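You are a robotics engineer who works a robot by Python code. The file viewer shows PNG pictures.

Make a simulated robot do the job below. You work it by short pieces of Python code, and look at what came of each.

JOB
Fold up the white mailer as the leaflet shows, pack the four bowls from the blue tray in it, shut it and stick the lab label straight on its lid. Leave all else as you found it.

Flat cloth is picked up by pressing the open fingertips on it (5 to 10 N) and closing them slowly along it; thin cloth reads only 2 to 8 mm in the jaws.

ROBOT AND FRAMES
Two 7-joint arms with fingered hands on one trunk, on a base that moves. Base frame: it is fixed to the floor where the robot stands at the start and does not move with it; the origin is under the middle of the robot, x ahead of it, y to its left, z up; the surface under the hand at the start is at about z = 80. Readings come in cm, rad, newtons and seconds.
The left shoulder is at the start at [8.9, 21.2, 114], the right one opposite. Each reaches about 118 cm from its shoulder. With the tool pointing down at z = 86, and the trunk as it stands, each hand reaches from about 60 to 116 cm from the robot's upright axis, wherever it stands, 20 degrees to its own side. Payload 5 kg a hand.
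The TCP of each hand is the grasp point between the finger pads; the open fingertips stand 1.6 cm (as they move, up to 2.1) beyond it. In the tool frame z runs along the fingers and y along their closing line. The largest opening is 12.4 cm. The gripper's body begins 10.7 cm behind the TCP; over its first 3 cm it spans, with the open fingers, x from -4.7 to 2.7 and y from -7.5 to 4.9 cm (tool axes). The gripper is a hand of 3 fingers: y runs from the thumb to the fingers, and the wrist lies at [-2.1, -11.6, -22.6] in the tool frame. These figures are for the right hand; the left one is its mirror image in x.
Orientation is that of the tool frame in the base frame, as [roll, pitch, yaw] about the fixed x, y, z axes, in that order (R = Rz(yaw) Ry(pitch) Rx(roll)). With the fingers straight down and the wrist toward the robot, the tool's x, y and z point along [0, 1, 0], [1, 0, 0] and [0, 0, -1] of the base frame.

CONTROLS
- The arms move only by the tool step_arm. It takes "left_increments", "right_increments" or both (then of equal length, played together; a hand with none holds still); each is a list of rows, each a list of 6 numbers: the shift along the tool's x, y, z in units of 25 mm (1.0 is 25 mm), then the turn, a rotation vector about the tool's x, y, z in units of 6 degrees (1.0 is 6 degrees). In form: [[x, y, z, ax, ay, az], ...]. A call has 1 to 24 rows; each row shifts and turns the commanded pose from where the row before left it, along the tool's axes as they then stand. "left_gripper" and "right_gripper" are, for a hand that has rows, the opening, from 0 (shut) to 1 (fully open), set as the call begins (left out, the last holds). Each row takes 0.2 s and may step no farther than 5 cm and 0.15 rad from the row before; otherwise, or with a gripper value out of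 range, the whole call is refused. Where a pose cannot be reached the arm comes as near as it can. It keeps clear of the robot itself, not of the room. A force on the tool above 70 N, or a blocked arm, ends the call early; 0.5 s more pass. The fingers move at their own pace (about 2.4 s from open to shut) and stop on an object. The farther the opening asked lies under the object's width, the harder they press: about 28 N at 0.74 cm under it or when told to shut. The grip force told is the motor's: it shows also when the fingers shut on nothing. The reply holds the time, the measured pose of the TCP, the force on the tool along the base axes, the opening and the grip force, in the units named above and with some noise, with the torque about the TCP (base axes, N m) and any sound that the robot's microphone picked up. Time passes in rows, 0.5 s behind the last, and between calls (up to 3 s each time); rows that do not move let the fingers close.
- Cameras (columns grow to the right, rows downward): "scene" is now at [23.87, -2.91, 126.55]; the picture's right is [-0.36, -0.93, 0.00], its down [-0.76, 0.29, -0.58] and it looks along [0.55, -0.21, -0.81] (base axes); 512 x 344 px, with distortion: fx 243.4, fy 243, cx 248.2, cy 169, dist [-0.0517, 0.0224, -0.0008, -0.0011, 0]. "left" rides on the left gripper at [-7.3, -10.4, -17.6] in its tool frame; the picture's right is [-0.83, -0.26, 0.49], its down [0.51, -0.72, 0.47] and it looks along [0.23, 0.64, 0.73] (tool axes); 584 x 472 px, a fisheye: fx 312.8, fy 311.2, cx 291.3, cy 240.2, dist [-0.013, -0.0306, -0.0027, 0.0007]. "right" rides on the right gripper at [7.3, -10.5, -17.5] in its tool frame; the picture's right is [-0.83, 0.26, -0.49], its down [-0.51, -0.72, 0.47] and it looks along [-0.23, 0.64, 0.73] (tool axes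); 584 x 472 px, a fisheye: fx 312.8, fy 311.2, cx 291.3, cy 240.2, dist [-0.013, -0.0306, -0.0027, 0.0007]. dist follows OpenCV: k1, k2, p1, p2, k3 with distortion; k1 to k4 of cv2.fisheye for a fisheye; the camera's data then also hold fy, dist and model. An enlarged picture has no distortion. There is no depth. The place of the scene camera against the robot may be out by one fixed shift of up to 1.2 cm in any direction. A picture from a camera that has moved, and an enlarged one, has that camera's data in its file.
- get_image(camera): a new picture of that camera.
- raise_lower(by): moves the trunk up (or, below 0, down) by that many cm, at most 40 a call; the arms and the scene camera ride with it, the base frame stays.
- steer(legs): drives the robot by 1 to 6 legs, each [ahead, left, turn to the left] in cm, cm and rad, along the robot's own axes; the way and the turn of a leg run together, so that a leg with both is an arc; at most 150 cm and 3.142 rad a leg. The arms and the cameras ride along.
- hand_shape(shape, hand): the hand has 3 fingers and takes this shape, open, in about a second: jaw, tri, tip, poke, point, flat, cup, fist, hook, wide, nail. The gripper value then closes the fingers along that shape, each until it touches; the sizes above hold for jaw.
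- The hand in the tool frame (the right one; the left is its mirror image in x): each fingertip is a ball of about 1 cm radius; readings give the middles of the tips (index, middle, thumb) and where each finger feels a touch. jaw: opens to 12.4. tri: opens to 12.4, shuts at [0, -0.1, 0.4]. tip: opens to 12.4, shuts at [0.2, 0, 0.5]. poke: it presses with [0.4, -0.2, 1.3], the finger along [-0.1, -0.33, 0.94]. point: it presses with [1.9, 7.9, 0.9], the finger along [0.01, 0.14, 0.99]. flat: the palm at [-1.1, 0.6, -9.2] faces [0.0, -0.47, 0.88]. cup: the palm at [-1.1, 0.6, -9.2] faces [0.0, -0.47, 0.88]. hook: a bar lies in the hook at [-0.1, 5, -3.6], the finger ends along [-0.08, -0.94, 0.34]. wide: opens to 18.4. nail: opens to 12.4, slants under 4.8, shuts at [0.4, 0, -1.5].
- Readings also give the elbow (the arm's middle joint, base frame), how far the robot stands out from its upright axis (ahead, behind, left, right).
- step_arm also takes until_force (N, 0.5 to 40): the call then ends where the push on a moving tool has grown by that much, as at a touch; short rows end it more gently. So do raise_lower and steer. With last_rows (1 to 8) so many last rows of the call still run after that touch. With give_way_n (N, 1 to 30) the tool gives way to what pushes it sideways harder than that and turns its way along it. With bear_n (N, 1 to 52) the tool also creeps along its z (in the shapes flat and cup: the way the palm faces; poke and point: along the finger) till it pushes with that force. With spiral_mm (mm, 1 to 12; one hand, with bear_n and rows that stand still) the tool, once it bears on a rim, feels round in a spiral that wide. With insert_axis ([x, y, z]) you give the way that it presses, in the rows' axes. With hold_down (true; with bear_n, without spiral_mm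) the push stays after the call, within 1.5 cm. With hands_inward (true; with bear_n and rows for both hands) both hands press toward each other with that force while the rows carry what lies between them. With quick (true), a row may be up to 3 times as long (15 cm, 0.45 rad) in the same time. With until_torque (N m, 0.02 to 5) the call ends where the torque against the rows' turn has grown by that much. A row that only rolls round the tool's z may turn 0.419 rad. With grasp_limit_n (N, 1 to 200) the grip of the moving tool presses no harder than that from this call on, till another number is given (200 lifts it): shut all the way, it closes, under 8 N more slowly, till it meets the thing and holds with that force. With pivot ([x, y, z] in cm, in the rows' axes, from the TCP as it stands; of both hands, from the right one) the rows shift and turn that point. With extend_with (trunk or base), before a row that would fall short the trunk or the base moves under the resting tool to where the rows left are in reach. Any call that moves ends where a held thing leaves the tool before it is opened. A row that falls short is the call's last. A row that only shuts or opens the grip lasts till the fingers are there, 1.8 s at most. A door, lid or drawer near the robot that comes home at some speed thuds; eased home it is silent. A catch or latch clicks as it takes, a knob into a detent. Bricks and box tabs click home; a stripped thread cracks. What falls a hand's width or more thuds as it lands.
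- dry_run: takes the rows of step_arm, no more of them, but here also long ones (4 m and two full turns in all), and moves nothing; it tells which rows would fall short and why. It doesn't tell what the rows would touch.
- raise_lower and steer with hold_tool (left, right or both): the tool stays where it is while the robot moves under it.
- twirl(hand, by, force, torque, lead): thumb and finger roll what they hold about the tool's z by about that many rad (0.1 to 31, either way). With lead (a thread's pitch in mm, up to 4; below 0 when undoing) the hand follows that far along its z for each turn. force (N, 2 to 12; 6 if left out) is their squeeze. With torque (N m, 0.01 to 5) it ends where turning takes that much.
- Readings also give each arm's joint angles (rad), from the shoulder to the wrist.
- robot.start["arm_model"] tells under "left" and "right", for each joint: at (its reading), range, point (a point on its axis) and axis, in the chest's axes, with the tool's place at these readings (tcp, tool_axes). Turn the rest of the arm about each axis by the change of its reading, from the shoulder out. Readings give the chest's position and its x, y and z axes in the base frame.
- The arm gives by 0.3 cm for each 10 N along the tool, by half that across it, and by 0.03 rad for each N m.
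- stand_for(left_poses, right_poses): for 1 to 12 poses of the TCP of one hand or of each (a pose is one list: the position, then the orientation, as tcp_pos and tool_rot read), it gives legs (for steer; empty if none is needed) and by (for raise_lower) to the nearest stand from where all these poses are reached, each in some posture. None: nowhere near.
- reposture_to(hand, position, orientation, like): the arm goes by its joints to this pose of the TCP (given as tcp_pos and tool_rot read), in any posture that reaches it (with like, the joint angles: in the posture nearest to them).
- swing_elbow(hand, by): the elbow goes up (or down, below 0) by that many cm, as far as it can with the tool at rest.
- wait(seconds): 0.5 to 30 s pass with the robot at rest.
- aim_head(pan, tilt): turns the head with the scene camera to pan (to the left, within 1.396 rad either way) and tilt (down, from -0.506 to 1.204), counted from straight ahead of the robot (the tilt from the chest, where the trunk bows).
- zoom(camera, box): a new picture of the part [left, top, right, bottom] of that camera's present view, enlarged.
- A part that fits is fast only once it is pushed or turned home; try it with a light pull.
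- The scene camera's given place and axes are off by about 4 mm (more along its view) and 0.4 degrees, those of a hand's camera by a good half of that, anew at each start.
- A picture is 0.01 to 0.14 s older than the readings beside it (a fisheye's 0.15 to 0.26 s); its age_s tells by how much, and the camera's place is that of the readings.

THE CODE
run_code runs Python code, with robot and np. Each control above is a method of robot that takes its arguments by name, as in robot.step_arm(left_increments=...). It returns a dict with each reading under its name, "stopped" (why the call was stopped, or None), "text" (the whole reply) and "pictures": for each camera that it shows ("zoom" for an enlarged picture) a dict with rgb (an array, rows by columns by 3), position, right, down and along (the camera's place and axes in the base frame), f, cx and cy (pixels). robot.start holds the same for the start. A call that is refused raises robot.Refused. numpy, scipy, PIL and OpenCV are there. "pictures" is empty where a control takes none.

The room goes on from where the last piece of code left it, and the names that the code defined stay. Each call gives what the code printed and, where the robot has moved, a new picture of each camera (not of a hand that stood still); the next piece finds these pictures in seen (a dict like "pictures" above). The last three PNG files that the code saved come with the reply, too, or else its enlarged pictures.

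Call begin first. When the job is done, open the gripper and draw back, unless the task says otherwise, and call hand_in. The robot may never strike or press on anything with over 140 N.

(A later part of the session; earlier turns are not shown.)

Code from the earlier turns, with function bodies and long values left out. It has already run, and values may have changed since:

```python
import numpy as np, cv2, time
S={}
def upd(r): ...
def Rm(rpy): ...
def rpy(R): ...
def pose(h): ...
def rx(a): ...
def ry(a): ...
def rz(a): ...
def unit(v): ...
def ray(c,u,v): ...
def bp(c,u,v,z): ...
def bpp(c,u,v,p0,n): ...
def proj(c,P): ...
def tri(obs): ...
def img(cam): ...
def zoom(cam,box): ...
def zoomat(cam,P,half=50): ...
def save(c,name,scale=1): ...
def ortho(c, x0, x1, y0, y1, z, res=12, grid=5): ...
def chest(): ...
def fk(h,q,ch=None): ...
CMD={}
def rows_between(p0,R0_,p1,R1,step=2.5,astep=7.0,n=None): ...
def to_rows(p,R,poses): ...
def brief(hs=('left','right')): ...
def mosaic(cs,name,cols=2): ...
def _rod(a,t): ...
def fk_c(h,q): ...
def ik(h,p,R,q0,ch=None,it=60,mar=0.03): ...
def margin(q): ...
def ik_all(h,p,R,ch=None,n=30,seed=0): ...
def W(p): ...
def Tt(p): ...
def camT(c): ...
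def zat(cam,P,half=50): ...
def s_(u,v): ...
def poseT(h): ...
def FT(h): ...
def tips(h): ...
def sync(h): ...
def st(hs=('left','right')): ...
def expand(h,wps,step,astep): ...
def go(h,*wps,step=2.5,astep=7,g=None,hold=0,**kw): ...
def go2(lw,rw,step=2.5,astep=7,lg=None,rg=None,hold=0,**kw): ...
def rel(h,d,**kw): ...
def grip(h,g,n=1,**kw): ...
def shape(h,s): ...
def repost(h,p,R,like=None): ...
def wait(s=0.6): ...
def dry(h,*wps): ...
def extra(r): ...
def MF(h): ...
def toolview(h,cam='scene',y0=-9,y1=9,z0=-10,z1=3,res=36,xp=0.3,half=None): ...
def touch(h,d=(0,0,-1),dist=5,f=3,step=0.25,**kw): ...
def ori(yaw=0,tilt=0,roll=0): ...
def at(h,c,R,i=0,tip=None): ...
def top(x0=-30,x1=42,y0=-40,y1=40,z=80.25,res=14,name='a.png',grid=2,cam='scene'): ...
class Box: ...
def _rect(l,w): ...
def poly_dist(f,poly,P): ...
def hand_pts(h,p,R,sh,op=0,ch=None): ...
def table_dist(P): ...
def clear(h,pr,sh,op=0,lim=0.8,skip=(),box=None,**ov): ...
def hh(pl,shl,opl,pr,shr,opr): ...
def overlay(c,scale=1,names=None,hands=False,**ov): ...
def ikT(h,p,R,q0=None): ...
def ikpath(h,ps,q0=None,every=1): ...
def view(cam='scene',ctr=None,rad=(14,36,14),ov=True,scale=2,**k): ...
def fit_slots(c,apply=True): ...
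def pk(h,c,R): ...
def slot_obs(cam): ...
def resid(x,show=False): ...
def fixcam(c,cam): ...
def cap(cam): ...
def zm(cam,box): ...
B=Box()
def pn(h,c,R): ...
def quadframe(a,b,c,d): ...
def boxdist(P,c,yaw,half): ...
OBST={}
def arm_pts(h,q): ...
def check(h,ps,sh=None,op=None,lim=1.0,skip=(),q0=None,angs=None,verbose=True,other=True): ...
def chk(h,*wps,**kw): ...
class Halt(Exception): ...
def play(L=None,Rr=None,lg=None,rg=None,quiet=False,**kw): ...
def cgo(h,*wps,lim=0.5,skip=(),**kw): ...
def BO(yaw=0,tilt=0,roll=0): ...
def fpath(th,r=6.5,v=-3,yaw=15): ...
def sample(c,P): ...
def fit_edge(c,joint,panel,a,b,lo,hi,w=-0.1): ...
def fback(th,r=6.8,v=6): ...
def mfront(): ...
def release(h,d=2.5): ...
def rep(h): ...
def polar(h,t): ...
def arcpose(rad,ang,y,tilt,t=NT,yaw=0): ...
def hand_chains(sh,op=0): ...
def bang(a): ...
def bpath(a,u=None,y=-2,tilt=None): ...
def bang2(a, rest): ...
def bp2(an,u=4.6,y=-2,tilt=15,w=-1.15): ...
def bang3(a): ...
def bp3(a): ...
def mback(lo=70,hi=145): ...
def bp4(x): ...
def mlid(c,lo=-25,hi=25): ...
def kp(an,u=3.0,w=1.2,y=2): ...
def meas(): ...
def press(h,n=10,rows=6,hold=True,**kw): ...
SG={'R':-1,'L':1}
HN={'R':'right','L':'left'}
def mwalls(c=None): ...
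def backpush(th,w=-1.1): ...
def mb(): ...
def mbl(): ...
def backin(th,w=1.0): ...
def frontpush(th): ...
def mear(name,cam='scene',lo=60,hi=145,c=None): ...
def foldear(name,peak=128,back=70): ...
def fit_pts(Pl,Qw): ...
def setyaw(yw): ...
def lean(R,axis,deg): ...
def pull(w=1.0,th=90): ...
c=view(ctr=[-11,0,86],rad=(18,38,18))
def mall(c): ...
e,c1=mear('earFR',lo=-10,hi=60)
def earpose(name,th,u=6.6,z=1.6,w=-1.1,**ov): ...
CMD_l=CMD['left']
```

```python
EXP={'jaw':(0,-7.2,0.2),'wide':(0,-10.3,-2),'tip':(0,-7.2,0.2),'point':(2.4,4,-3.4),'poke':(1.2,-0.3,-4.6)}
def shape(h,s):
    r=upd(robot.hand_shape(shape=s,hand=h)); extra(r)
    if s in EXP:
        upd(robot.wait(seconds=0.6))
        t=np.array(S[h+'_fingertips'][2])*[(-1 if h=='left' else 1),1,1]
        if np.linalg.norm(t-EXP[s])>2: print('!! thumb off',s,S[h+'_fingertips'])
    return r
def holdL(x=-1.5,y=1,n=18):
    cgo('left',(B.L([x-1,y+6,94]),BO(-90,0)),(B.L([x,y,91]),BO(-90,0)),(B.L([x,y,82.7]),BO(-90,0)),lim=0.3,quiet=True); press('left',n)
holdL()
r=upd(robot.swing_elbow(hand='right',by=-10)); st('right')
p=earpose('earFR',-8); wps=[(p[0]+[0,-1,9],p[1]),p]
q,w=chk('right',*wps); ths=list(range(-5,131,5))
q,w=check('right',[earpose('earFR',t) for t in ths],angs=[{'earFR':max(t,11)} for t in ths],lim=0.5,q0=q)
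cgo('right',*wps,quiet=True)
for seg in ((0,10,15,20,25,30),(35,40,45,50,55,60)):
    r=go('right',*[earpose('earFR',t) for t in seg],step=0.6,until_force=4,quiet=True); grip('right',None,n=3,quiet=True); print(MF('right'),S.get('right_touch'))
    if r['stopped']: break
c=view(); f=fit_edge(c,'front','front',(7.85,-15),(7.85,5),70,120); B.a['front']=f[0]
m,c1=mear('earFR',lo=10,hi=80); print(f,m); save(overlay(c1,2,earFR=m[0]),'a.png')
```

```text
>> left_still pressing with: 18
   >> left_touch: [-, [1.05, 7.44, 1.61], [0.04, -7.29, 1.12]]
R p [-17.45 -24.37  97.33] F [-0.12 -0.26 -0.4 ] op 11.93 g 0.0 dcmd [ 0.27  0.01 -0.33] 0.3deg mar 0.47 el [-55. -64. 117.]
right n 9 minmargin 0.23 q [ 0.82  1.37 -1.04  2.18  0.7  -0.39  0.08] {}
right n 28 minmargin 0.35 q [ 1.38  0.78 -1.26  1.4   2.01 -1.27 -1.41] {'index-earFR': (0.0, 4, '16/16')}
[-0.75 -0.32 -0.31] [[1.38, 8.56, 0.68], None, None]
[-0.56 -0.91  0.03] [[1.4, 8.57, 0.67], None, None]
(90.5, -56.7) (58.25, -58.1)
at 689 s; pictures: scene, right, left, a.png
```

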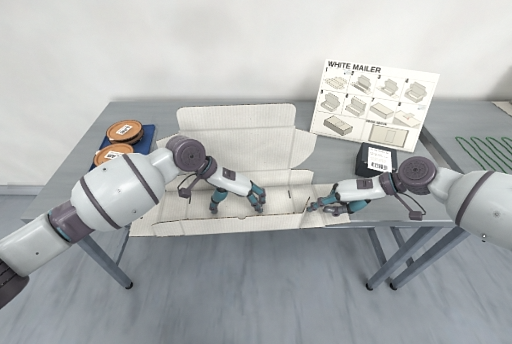

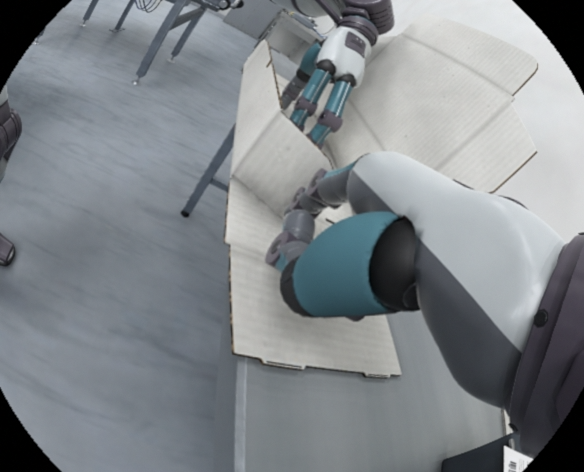

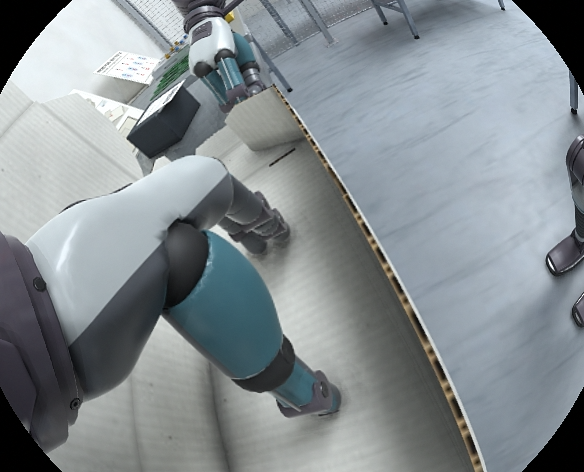

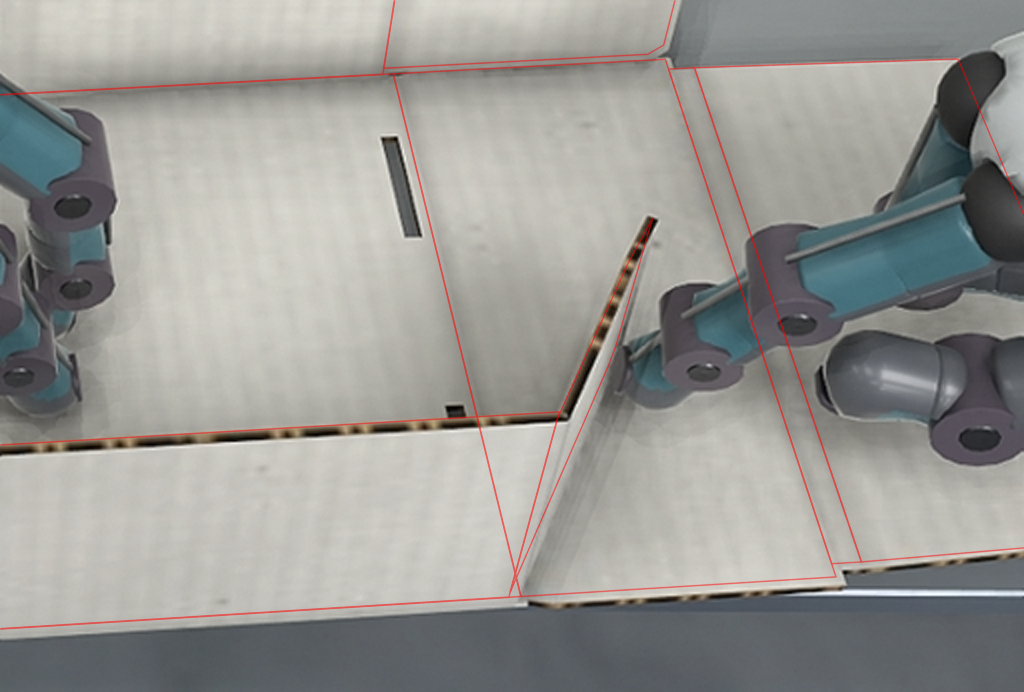

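```python
def foldear(name,a0,peak=128,back=72):
    h=HN[name[-1]]
    r=go(h,*[earpose(name,t) for t in np.linspace(a0,peak,int(np.ceil((peak-a0)/6))+1)],step=0.7,astep=5,until_force=4,quiet=True)
    grip(h,None,n=3,quiet=True); print('F',MF(h),S.get(h+'_touch'))
    m,c1=mear(name,lo=40 if r['stopped'] else peak-15,hi=peak+12); i1=overlay(c1,1,**{name:m[0]})
    if r['stopped']: save(i1,'a.png',2); print('STOPPED',m); return
    go(h,*[earpose(name,t) for t in np.linspace(peak,back,10)],step=0.8,astep=5,hold=2,quiet=True)
    m2,c2=mear(name,lo=70,hi=115); B.a[name]=m2[0]; print(name,'peak',m,'rest',m2)
    mosaic([i1,overlay(c2,1),overlay(cap('left')),overlay(cap('right'))],'a.png')
foldear('earFR',62,128)
```

```text
F [ 0.46 -0.72 -0.14] [[2.68, 8.52, 0.79], None, None]
earFR peak (127.75, -40.2) rest (88.5, -49.0)
at 703 s; pictures: scene, right, a.png
```

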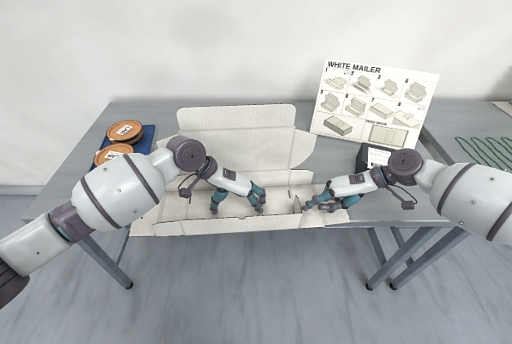

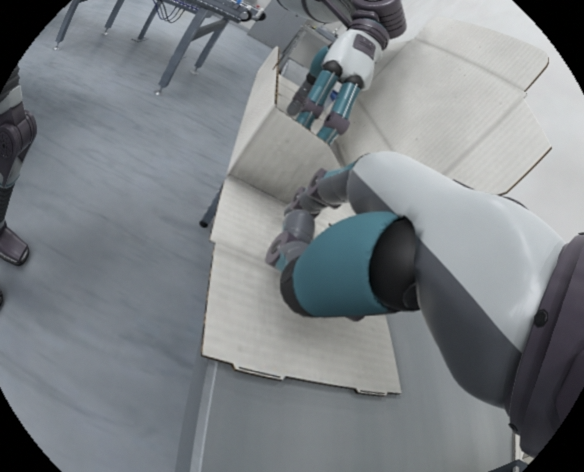

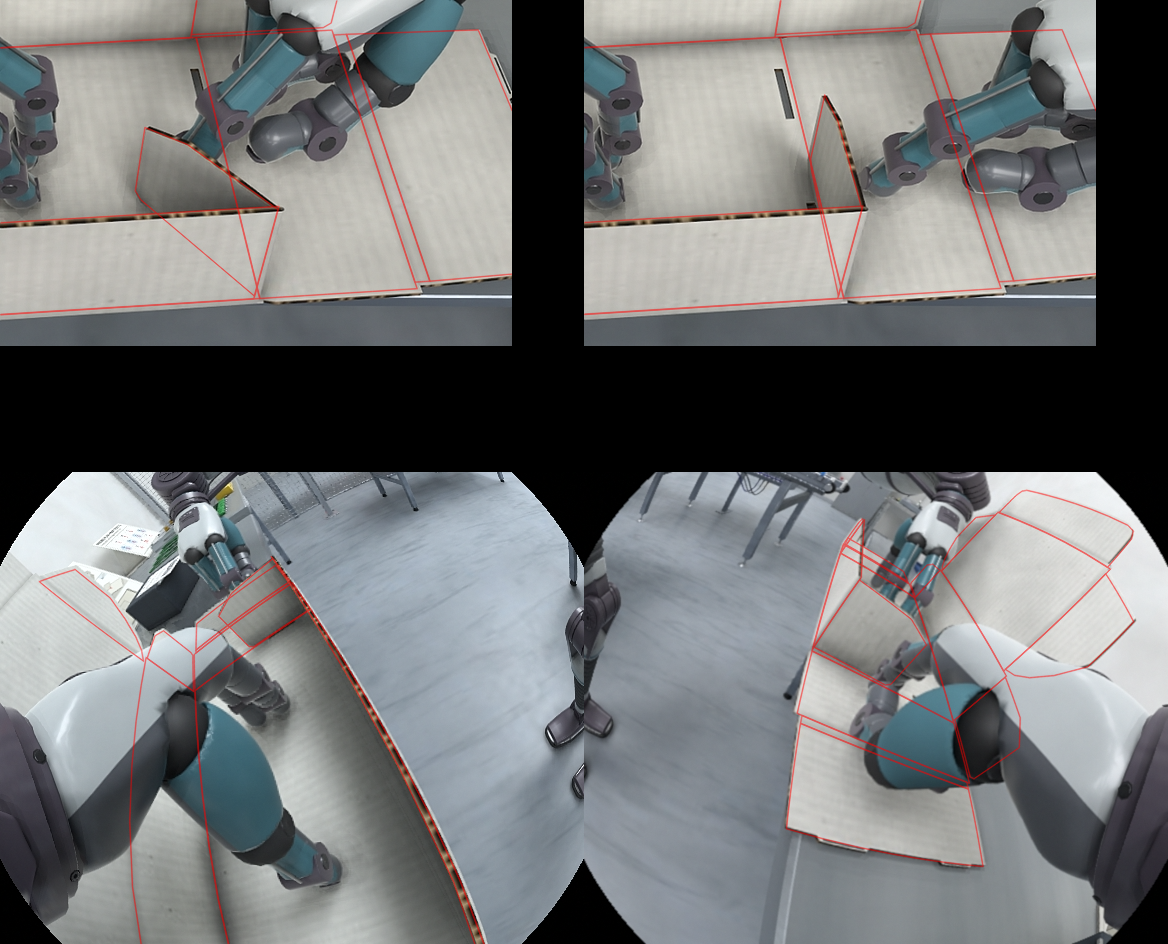

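```python
foldear('earFR',80,132)
def earpose(name,th,u=6.6,z=1.6,w=-1.1,**ov):
    k=name[-1]; g=SG[k]; fr=name[3]=='F'
    v=(g if fr else -g)*z
    if not fr: u=np.interp(th,[0,60,90],[6.6,6.4,5.8])
    f=B.frames(**{name:th},**ov)[name]; c=f[0]+u*f[1]+v*f[2]+w*f[3]
    yaw=np.interp(th,[0,128],[50,100]) if fr else np.interp(th,[0,60,100,130],[95,88,76,72])
    R=BO(-g*yaw,0)
    n=unit(f[3]*[1,1,0])
    ln=np.interp(th,[0,60,128],[18,14,10]) if fr else np.interp(th,[0,60,128],[16,10,8])
    R=lean(R,np.cross([0,0,-1],n),ln)
    return pn(HN[k],c,R)
p=earpose('earBR',-18); wps=[(CMD['right'][0]+[0,-6,3],None),(B.L([4,-36,90]),BO(90,0)),(p[0]+[0,-3,4],p[1]),p]
q,w=chk('right',*wps); ths=list(range(-15,133,5))
q,w=check('right',[earpose('earBR',t) for t in ths],angs=[{'earBR':max(t,0)} for t in ths],lim=0.8,q0=q)
```

```text
F [ 0.76 -0.44 -0.28] [[2.49, 8.47, 0.69], None, None]
earFR peak (134.0, -39.4) rest (99.75, -56.8)
right n 14 minmargin 0.33 q [ 1.59  0.41 -1.29  0.54  1.86 -1.63 -1.57] {'index-earBR': (0.6, 10, '16/16'), 'index-table': (0.7, 13, '16/16')}
right n 30 minmargin 0.36 q [ 1.26  0.92 -1.17  1.63  1.73 -0.83 -0.95] {'index-table': (0.7, 0, '16/16'), 'index-earBR': (0.0, 3, '16/16'), 'index-outR': (0.5, 5, '16/16'), 'index-base': (0.8, 29, '16/16')}
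at 716 s; pictures: scene, a.png
```

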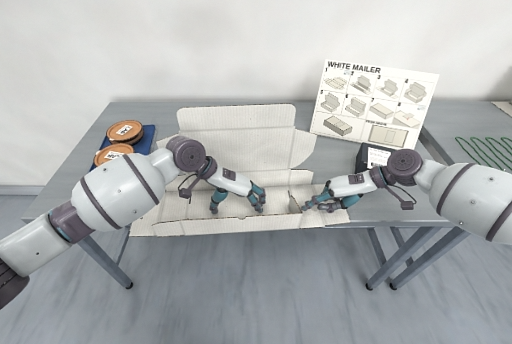

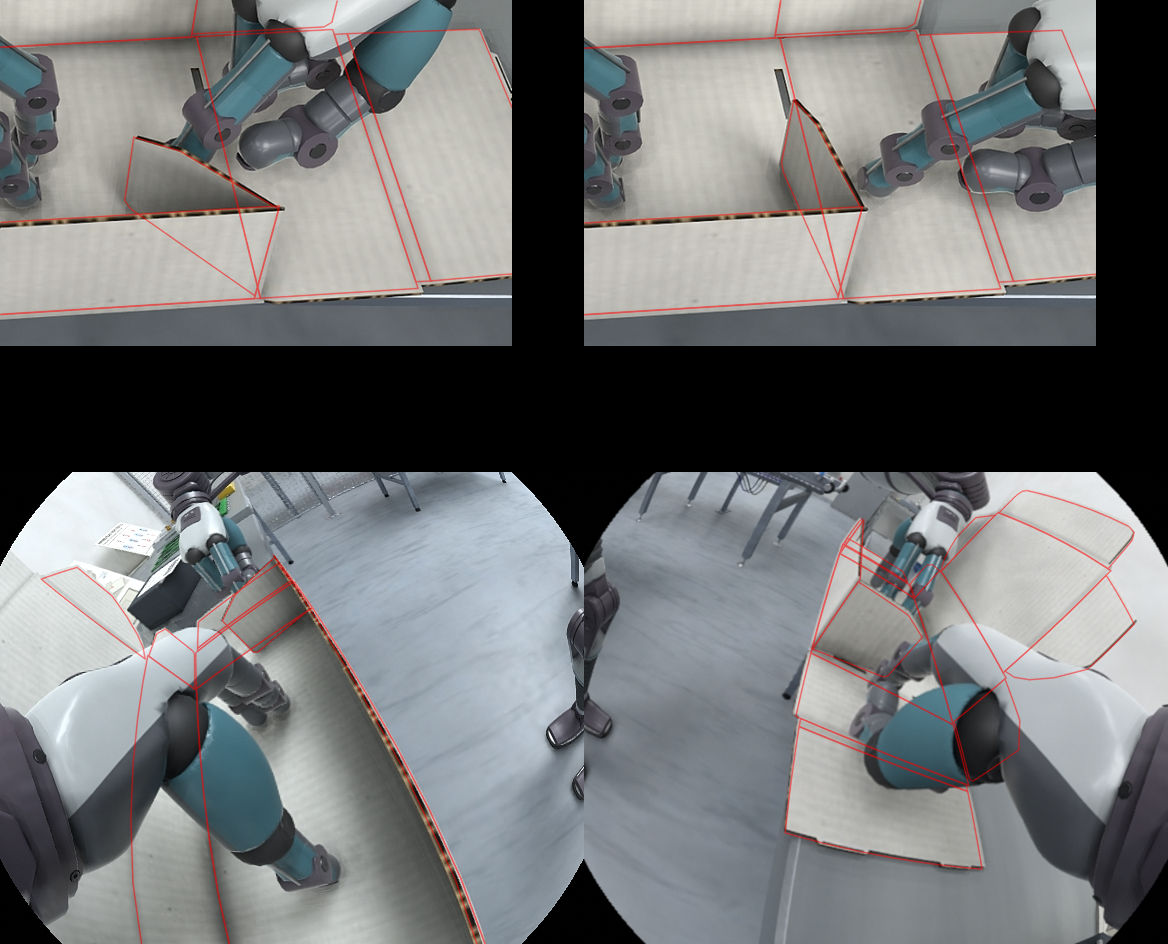

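```python
p=earpose('earBR',-18); wps=[(CMD['right'][0]+[0,-6,3],None),(B.L([6,-38,91]),BO(90,0)),(p[0]+[0.5,-4,5],p[1]),p]
cgo('right',*wps,quiet=True)
r=go('right',*[earpose('earBR',t) for t in range(-10,46,5)],step=0.6,until_force=4,quiet=True); grip('right',None,n=3,quiet=True); print(MF('right'),S.get('right_touch'))
c=view(ctr=B.L([0,0,88]),rad=(16,35,22)); B.a['earBR']=45; mall(c); save(overlay(c,2.2,hands=True),'b.png')
if not r['stopped']: foldear('earBR',48,131)
```

```text
[ 0.36 -0.43  0.02] [[2.47, 8.5, 0.77], None, None]
(90.5, -49.8) (87.75, -36.2)
F [-0.17 -1.03 -0.25] [[1.34, 8.67, 0.69], None, None]
earBR peak (131.25, -37.8) rest (93.0, -48.9)
at 740 s; pictures: scene, right, b.png, a.png
```

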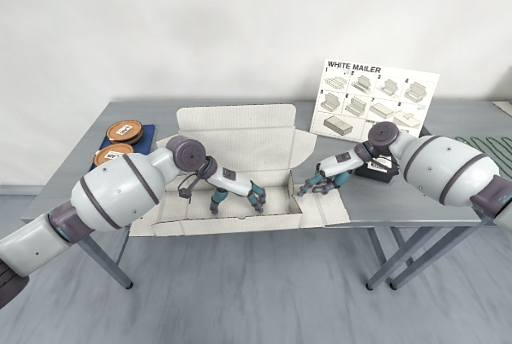

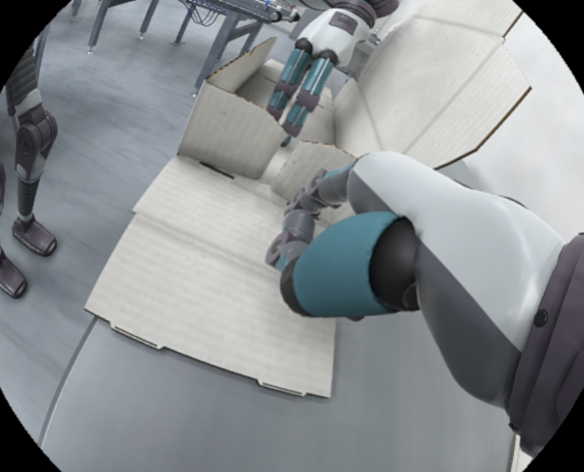

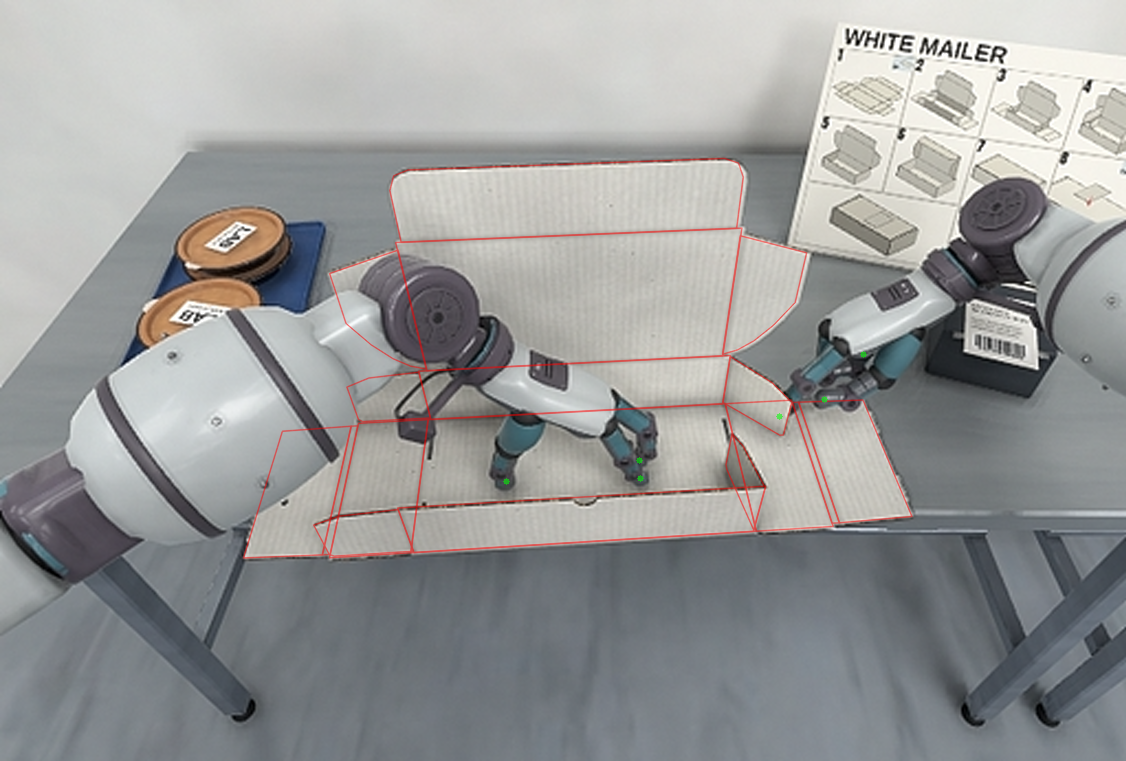

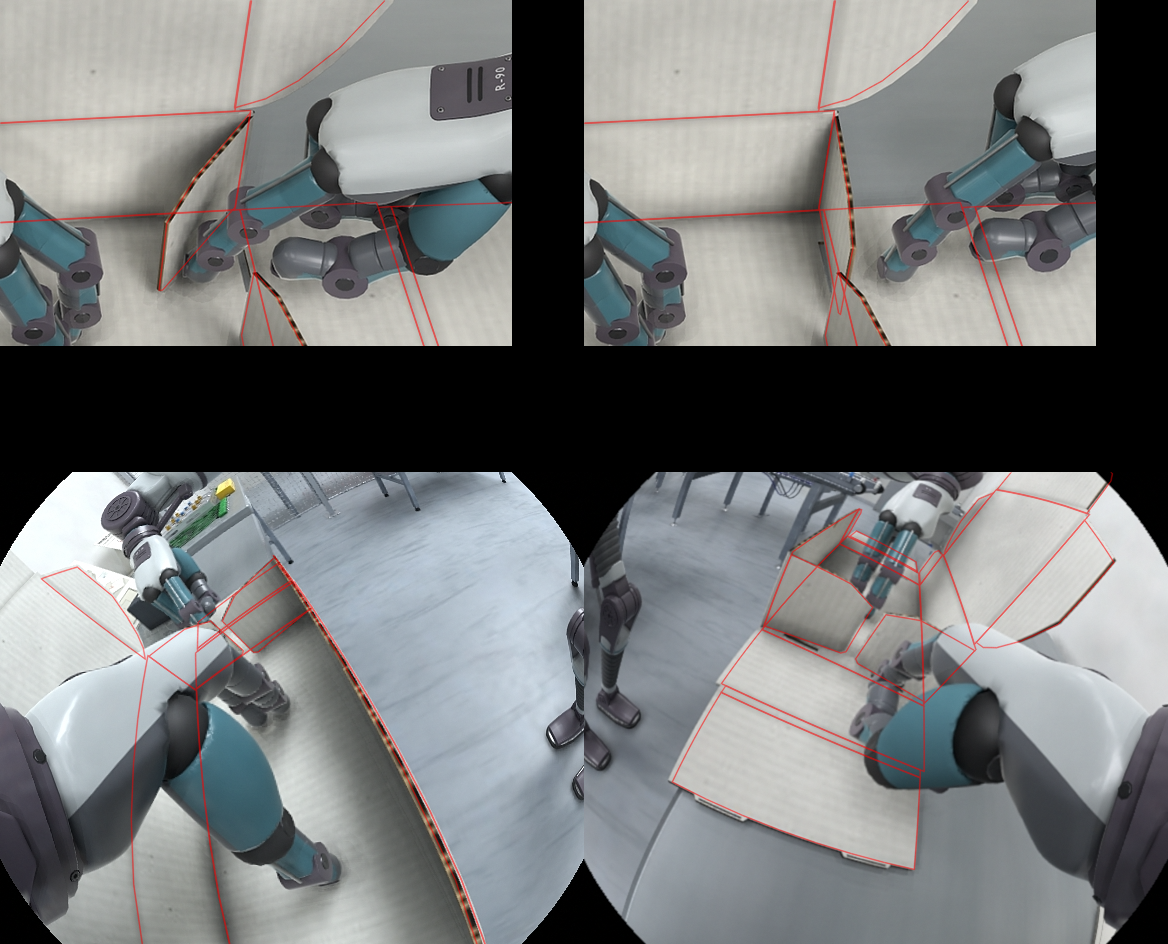

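```python
def earin(name,th,u=6.0,z=5.7,w=0.98):
    k=name[-1]; g=SG[k]; fr=name[3]=='F'; v=(g if fr else -g)*z
    return pn(HN[k],B.pt(name,u,v,w,**{name:th}),BO(-g*(85 if fr else 70),-6))
def nudge(name,tgt=91.5):
    h=HN[name[-1]]; p=earin(name,112)
    cgo(h,(CMD[h][0]+[0,0,8],None),(p[0]+[0,0,4.5],p[1]),p,lim=0.3,quiet=True)
    for t in (tgt+1,tgt-2,tgt-5,tgt-8):
        go(h,earin(name,t),step=0.3,hold=2,quiet=True); go(h,earin(name,110),step=0.6,hold=1,quiet=True)
        m,c1=mear(name,lo=80,hi=110); B.a[name]=m[0]; print(t,m)
        if m[0]<tgt+2: break
    rel(h,[0,0,6],quiet=True); return c1
c1=nudge('earFR')
release('left',3)
cgo('left',(B.L([-2,6,94]),BO(-90,0)),(B.L([-4,30,98]),BO(-70,0)),lim=0.3,quiet=True)
shape('left','flat'); shape('left','point'); print(S['left_fingertips'])
cgo('right',(B.L([-3,-18,98]),BO(90,0)),quiet=True)
shape('right','flat'); shape('right','jaw'); print(S['right_fingertips'])
c=view(ctr=B.L([0,0,88]),rad=(16,35,22)); save(overlay(c,2.2,hands=True),'a.png')
```

```text
92.5 (89.0, -60.8)
[[-1.83, 7.67, 0.05], [1.43, -0.7, -7.01], [-2.29, 3.66, -3.3]]
[[0.88, 7.05, 0.35], [-1.48, 7.21, 0.44], [0.04, -7.17, 0.18]]
at 761 s; pictures: scene, right, left, a.png
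```

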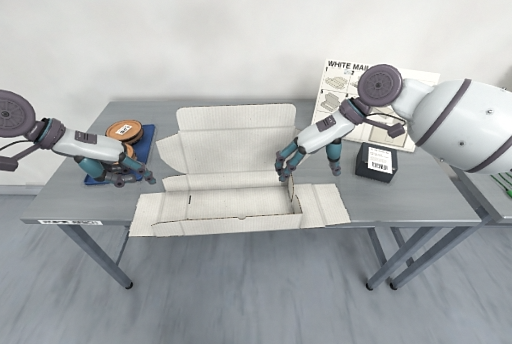

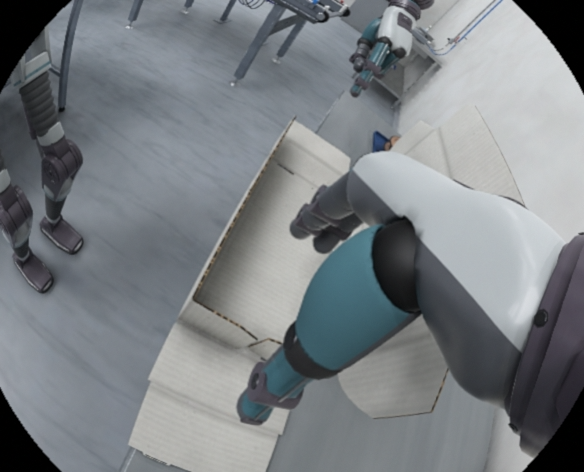

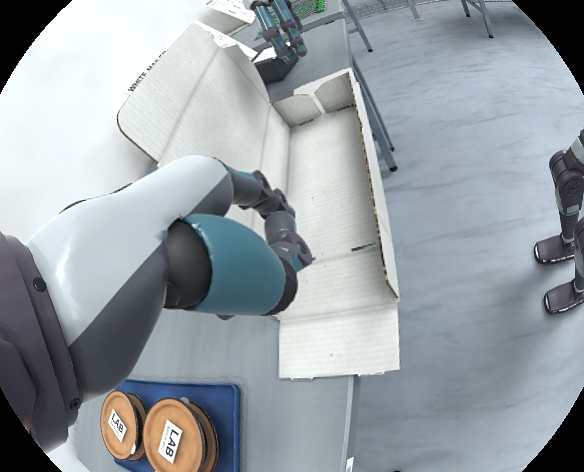

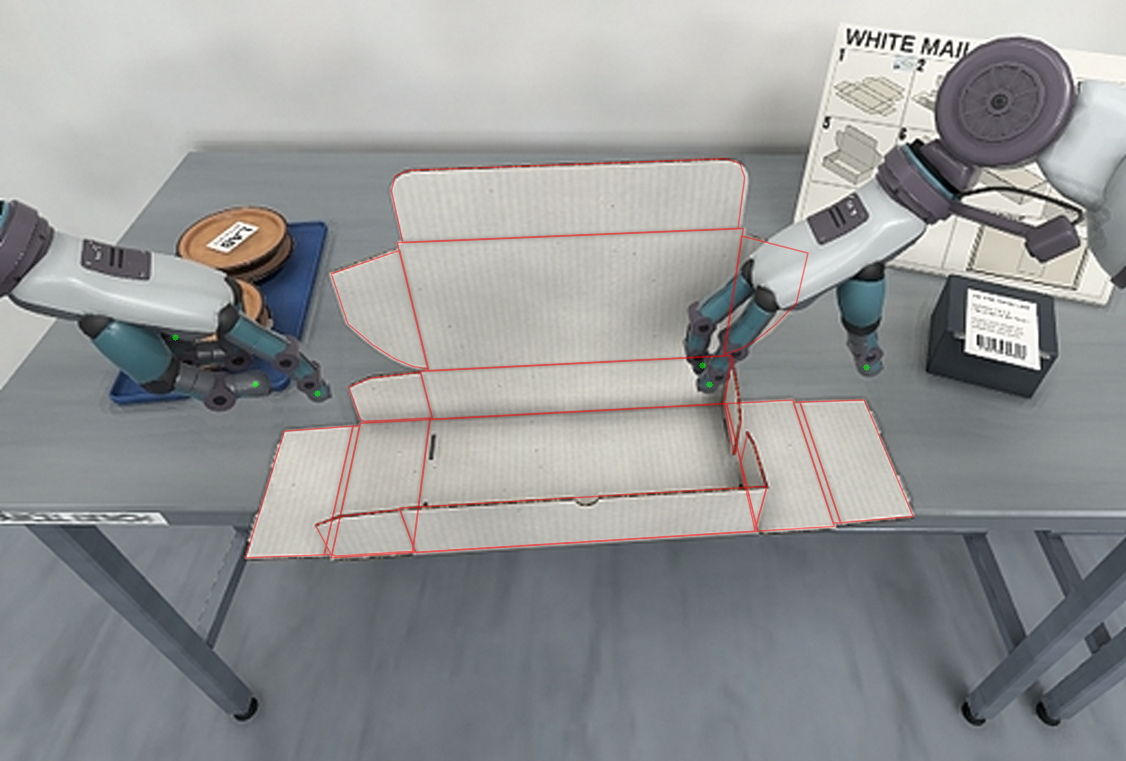

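```python
def holdR(x=-1.5,y=-1,n=18):
    cgo('right',(B.L([x-1,y-5,95]),BO(90,0)),(B.L([x,y,91]),BO(90,0)),(B.L([x,y,82.7]),BO(90,0)),lim=0.3,quiet=True); press('right',n)
holdR(); st()
name='earFL'
p=earpose(name,-15); wps=[(p[0]+[0,1,9],p[1]),p]
q,w=chk('left',*wps); ths=list(range(-10,131,5))
q,w2=check('left',[earpose(name,t) for t in ths],angs=[{name:max(t,0)} for t in ths],lim=0.5,q0=q)
if not w and 'IKFAIL' not in w2:
    go('left',*wps,quiet=True); foldear(name,-10,131)
```

```text
>> right_still pressing with: 18
   >> right_touch: [-, [-1.08, 7.33, 1.44], [-0.01, -7.27, 1.04]]
L p [-18.94  32.61  98.02] F [ 1.03 -0.47  0.4 ] op 11.88 g 0.1 dcmd [ 0.03 -0.01 -0.02] 0.2deg mar 0.53 el [-60.  66. 117.]
R p [-14.75   1.85  81.51] F [-1.5  -3.44 18.6 ] op 11.69 g 0.0 dcmd [0. 0. 0.] 0.0deg mar 0.83 el [-38. -46. 107.]
left n 10 minmargin 0.11 q [ 0.61  1.48 -0.94  2.29  0.26 -0.45  0.56] {}
left n 29 minmargin 0.25 q [ 1.34  0.93 -1.27  1.5   2.05 -1.15 -1.37] {'index-earFL': (0.0, 2, '16/16'), 'index-outL': (0.5, 21, '16/16'), 'index-base': (0.5, 28, '16/16')}
F [-0.01  0.55 -0.11] [[-2.49, 8.48, 0.77], None, None]
earFL peak (133.0, -39.2) rest (96.0, -54.5)
at 789 s; pictures: scene, right, left, a.png
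```

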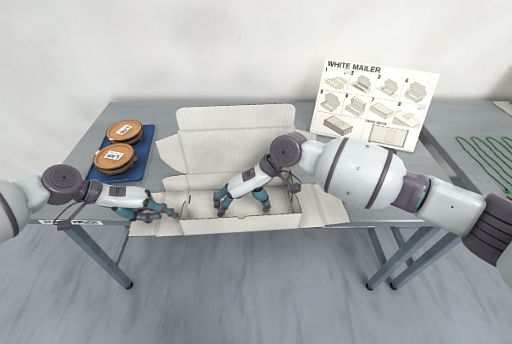

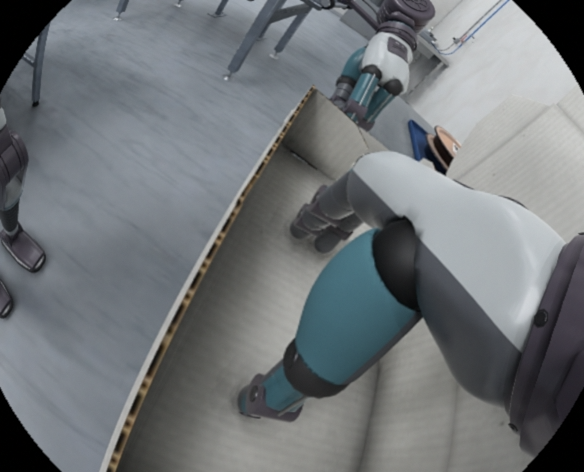

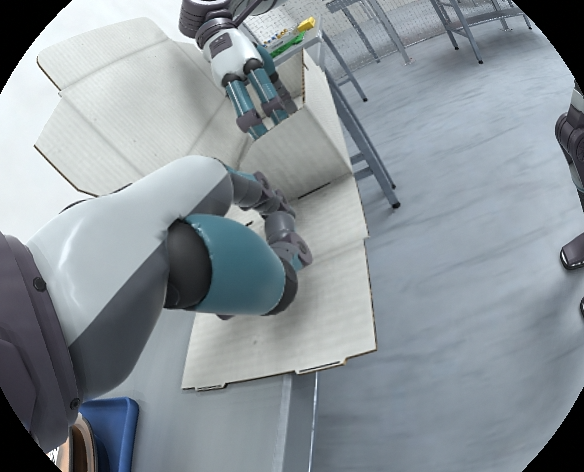

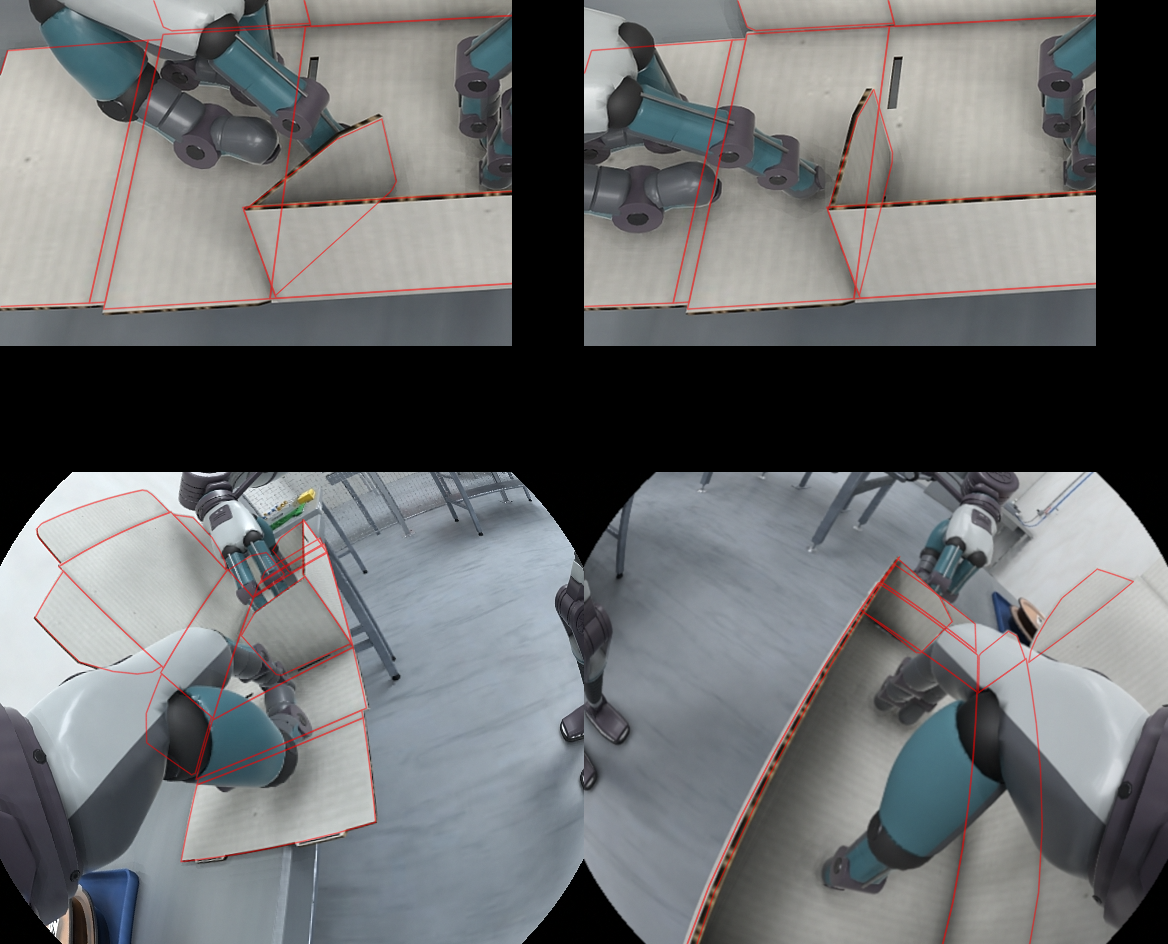

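```python
name='earBL'
p=earpose(name,-16); wps=[(CMD['left'][0]+[0,5,4],None),(B.L([5,37,93]),BO(-90,0)),(p[0]+[0.5,3,6],p[1]),p]
q,w=chk('left',*wps,lim=0.6); ths=list(range(-15,131,5))
q,w2=check('left',[earpose(name,t) for t in ths],angs=[{name:max(t,0)} for t in ths],lim=0.5,q0=q)
if not w and 'IKFAIL' not in w2 and not any('tray' in k for k in w2):
    go('left',*wps,quiet=True); foldear(name,-10,130)
```

```text
left n 16 minmargin 0.39 q [ 1.53  0.66 -1.28  0.84  1.93 -1.54 -1.42] {'thumb-tray': (0.4, 15, '6/17')}
left n 30 minmargin 0.46 q [ 1.25  1.08 -1.22  1.74  1.74 -0.7  -0.86] {'thumb-tray': (-0.8, 3, '6/17'), 'index-earBL': (0.0, 3, '16/16'), 'middle-tray': (-0.2, 6, '18/18')}
at 789 s; pictures: none, as the robot has not moved
```

```python
sb=zat('scene',[13,48,84],34); rb=zat('left',[5,47,84],90); save(sb,'a.png',2); save(rb,'b.png',1.5)
save(ortho(sb,-6,32,36,60,86.3,res=24,grid=2),'c.png')
```

```text
at 792 s; pictures: a.png, b.png, c.png
```

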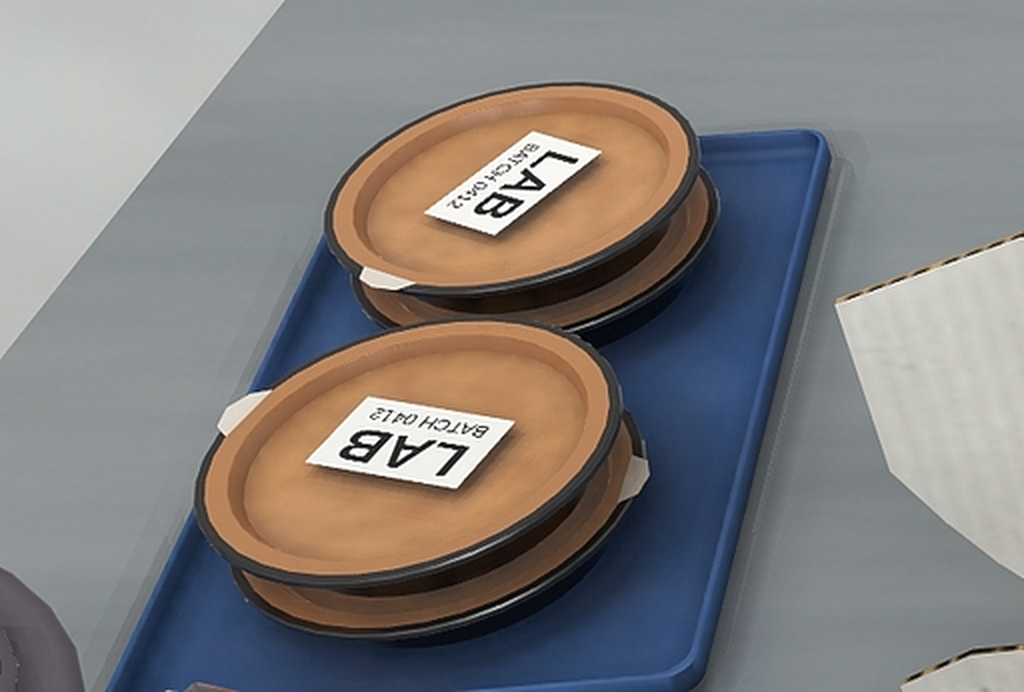

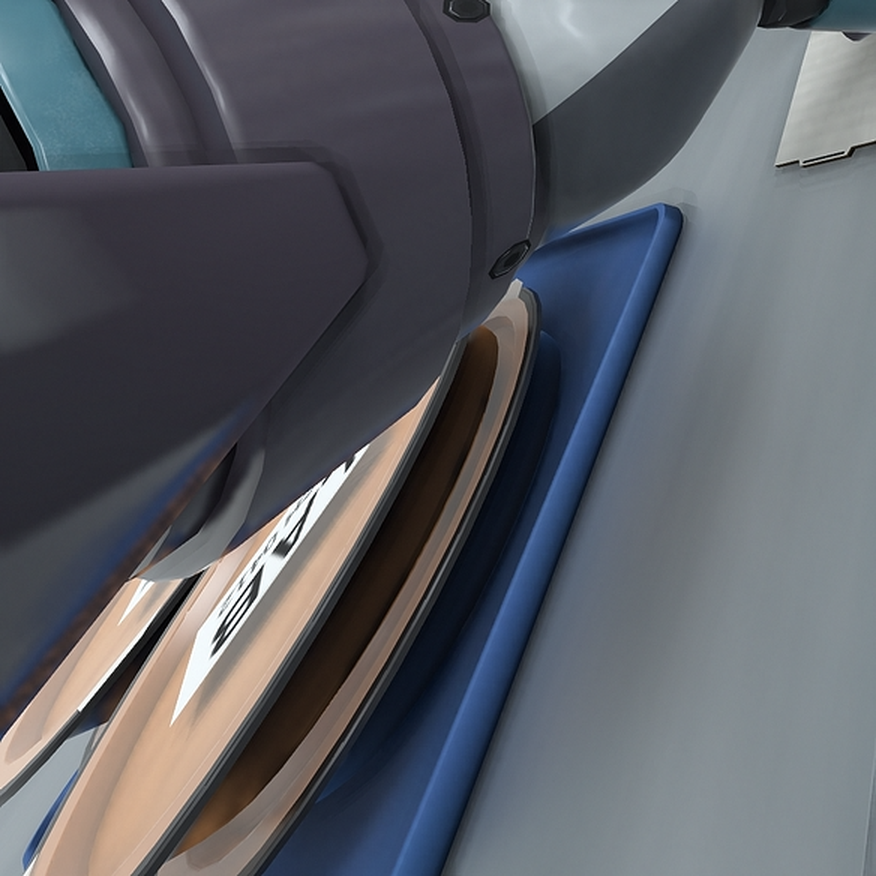

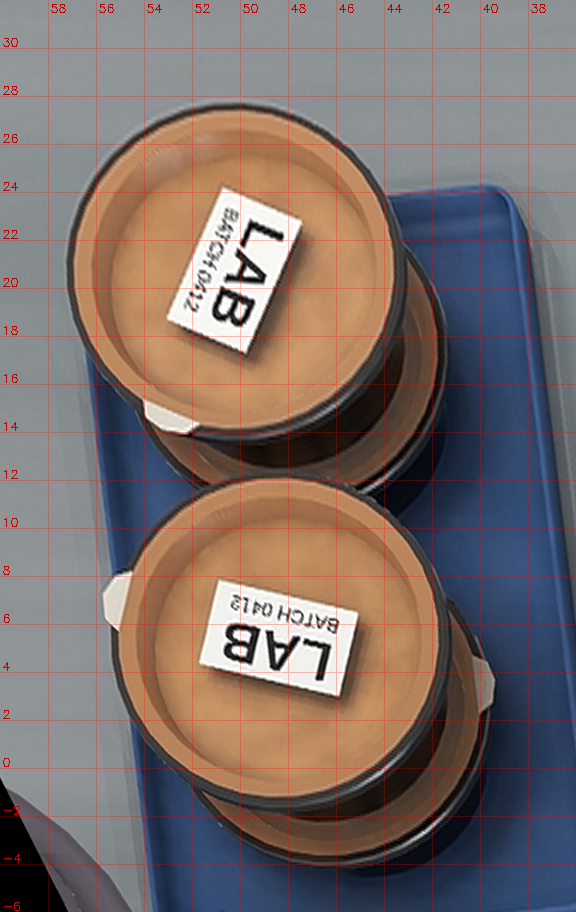

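```python
def cyl(P,c,r,top):
    dr=np.hypot(P[:,0]-c[0],P[:,1]-c[1])-r; dz=P[:,2]-top
    return np.where((dr>0)&(dz>0),np.hypot(dr,dz),np.maximum(dr,dz))
OBST['tray']=lambda P: boxdist(P,[14.5,50,80.7],5,[17.5,10.2,0.8])
OBST['bowlF']=lambda P: cyl(P,(5.5,48.3),7.2,86.6)
OBST['bowlB']=lambda P: cyl(P,(20.8,50.2),7.2,86.6)
q,w=chk('left',*wps,lim=0.6)
q,w2=check('left',[earpose(name,t) for t in ths],angs=[{name:max(t,0)} for t in ths],lim=0.5,q0=q)
if not w and 'IKFAIL' not in w2 and not any('tray' in k or 'bowl' in k for k in w2):
    go('left',*wps,quiet=True); foldear(name,-10,130)
```

```text
left n 16 minmargin 0.39 q [ 1.53  0.66 -1.28  0.84  1.93 -1.54 -1.42] {}
left n 30 minmargin 0.46 q [ 1.25  1.08 -1.22  1.74  1.74 -0.7  -0.86] {'index-earBL': (0.0, 3, '16/16')}
F [-0.93  0.2   0.34] [[-1.41, 8.57, 0.7], None, None]
earBL peak (131.5, -35.8) rest (94.25, -51.0)
at 812 s; pictures: scene, left, a.png
```

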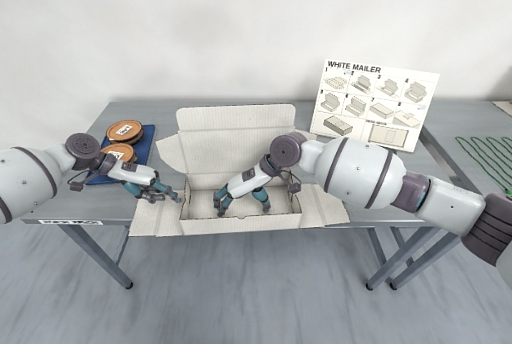

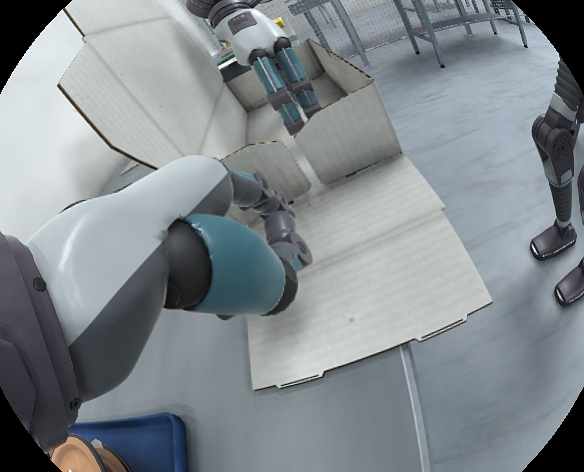

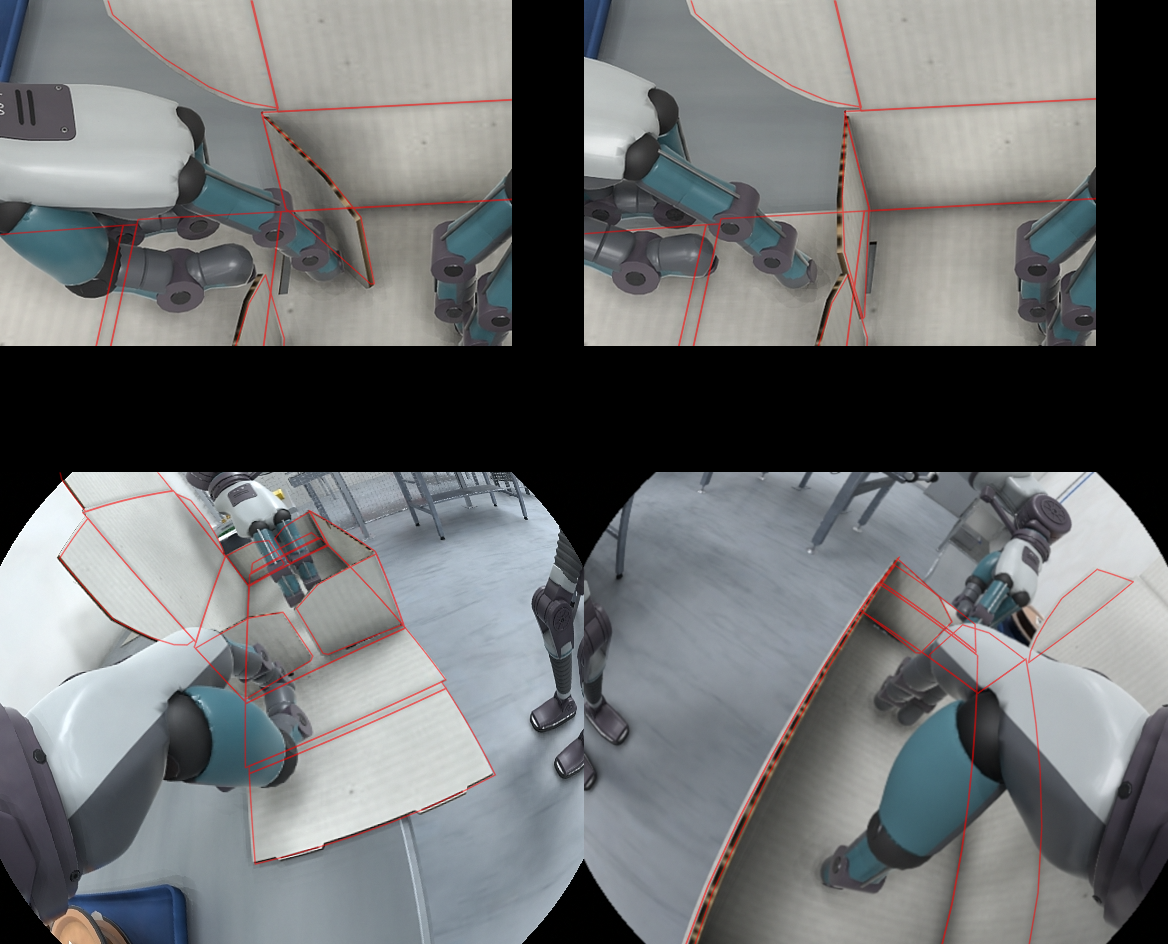

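```python
cgo('left',(CMD['left'][0]+[0,3,10],None),(B.L([-8,36,96]),BO(-50,10)),quiet=True)
release('right',2); go('right',(B.L([-1,-6,83.3]),BO(90,0)),step=1.5,quiet=True); go('right',(B.L([-1,-6,82.6]),BO(90,0)),quiet=True); press('right',18)
c=view(ctr=B.L([0,0,88]),rad=(16,35,22)); mall(c); save(overlay(c,2.2,hands=True),'a.png')
def sang(k,o,t): return {'out'+k:o,'spine'+k:t/2,'inn'+k:t/2}
def sideA(k,o,t,x=-6.6,u=5.3,w=-1.15,tilt=None,yaw=None):
    g=SG[k]; an=sang(k,o,t)
    if tilt is None: tilt=np.interp(o,[0,45,90],[75,70,60])
    if yaw is None: yaw=np.interp(o,[0,90],[10,25])
    return pn(HN[k],B.pt('inn'+k,u,-g*x,w,**an),BO(-g*yaw,tilt))
print(B.pt('innL',5.3,6.6),B.L([-6.6,31,80.2]))
SA=[(o,min(0.8*max(o,0),26)) for o in range(-6,91,4)]+[(90,t) for t in (30,36,42,48,54)]
p=sideA('L',-10,0); wps=[(B.L([-22,36,88]),BO(-25,40)),(p[0]+[-6,0,0],p[1]),p]
q,w=chk('left',*wps,lim=0.8)
q,w2=check('left',[sideA('L',*a) for a in SA],angs=[sang('L',max(a[0],0),a[1]) for a in SA],lim=0.8,q0=q)
```

```text
>> right_still pressing with: 18
   >> right_touch: [-, [-1.1, 7.41, 1.46], [0.0, -7.37, 1.08]]
(91.25, -50.9) (87.75, -36.3)
[-21.58  33.47  80.2 ] [-21.58  33.42  80.2 ]
left n 19 minmargin 0.18 q [ 0.92  0.96 -1.82  1.49  1.58  1.65 -0.49] {}
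left n 30 minmargin 0.35 q [ 1.16  1.17 -1.82  2.15  1.75  1.12 -0.86] {'index-innL': (-0.3, 2, '13/16')}
at 821 s; pictures: scene, right, left, a.png
```

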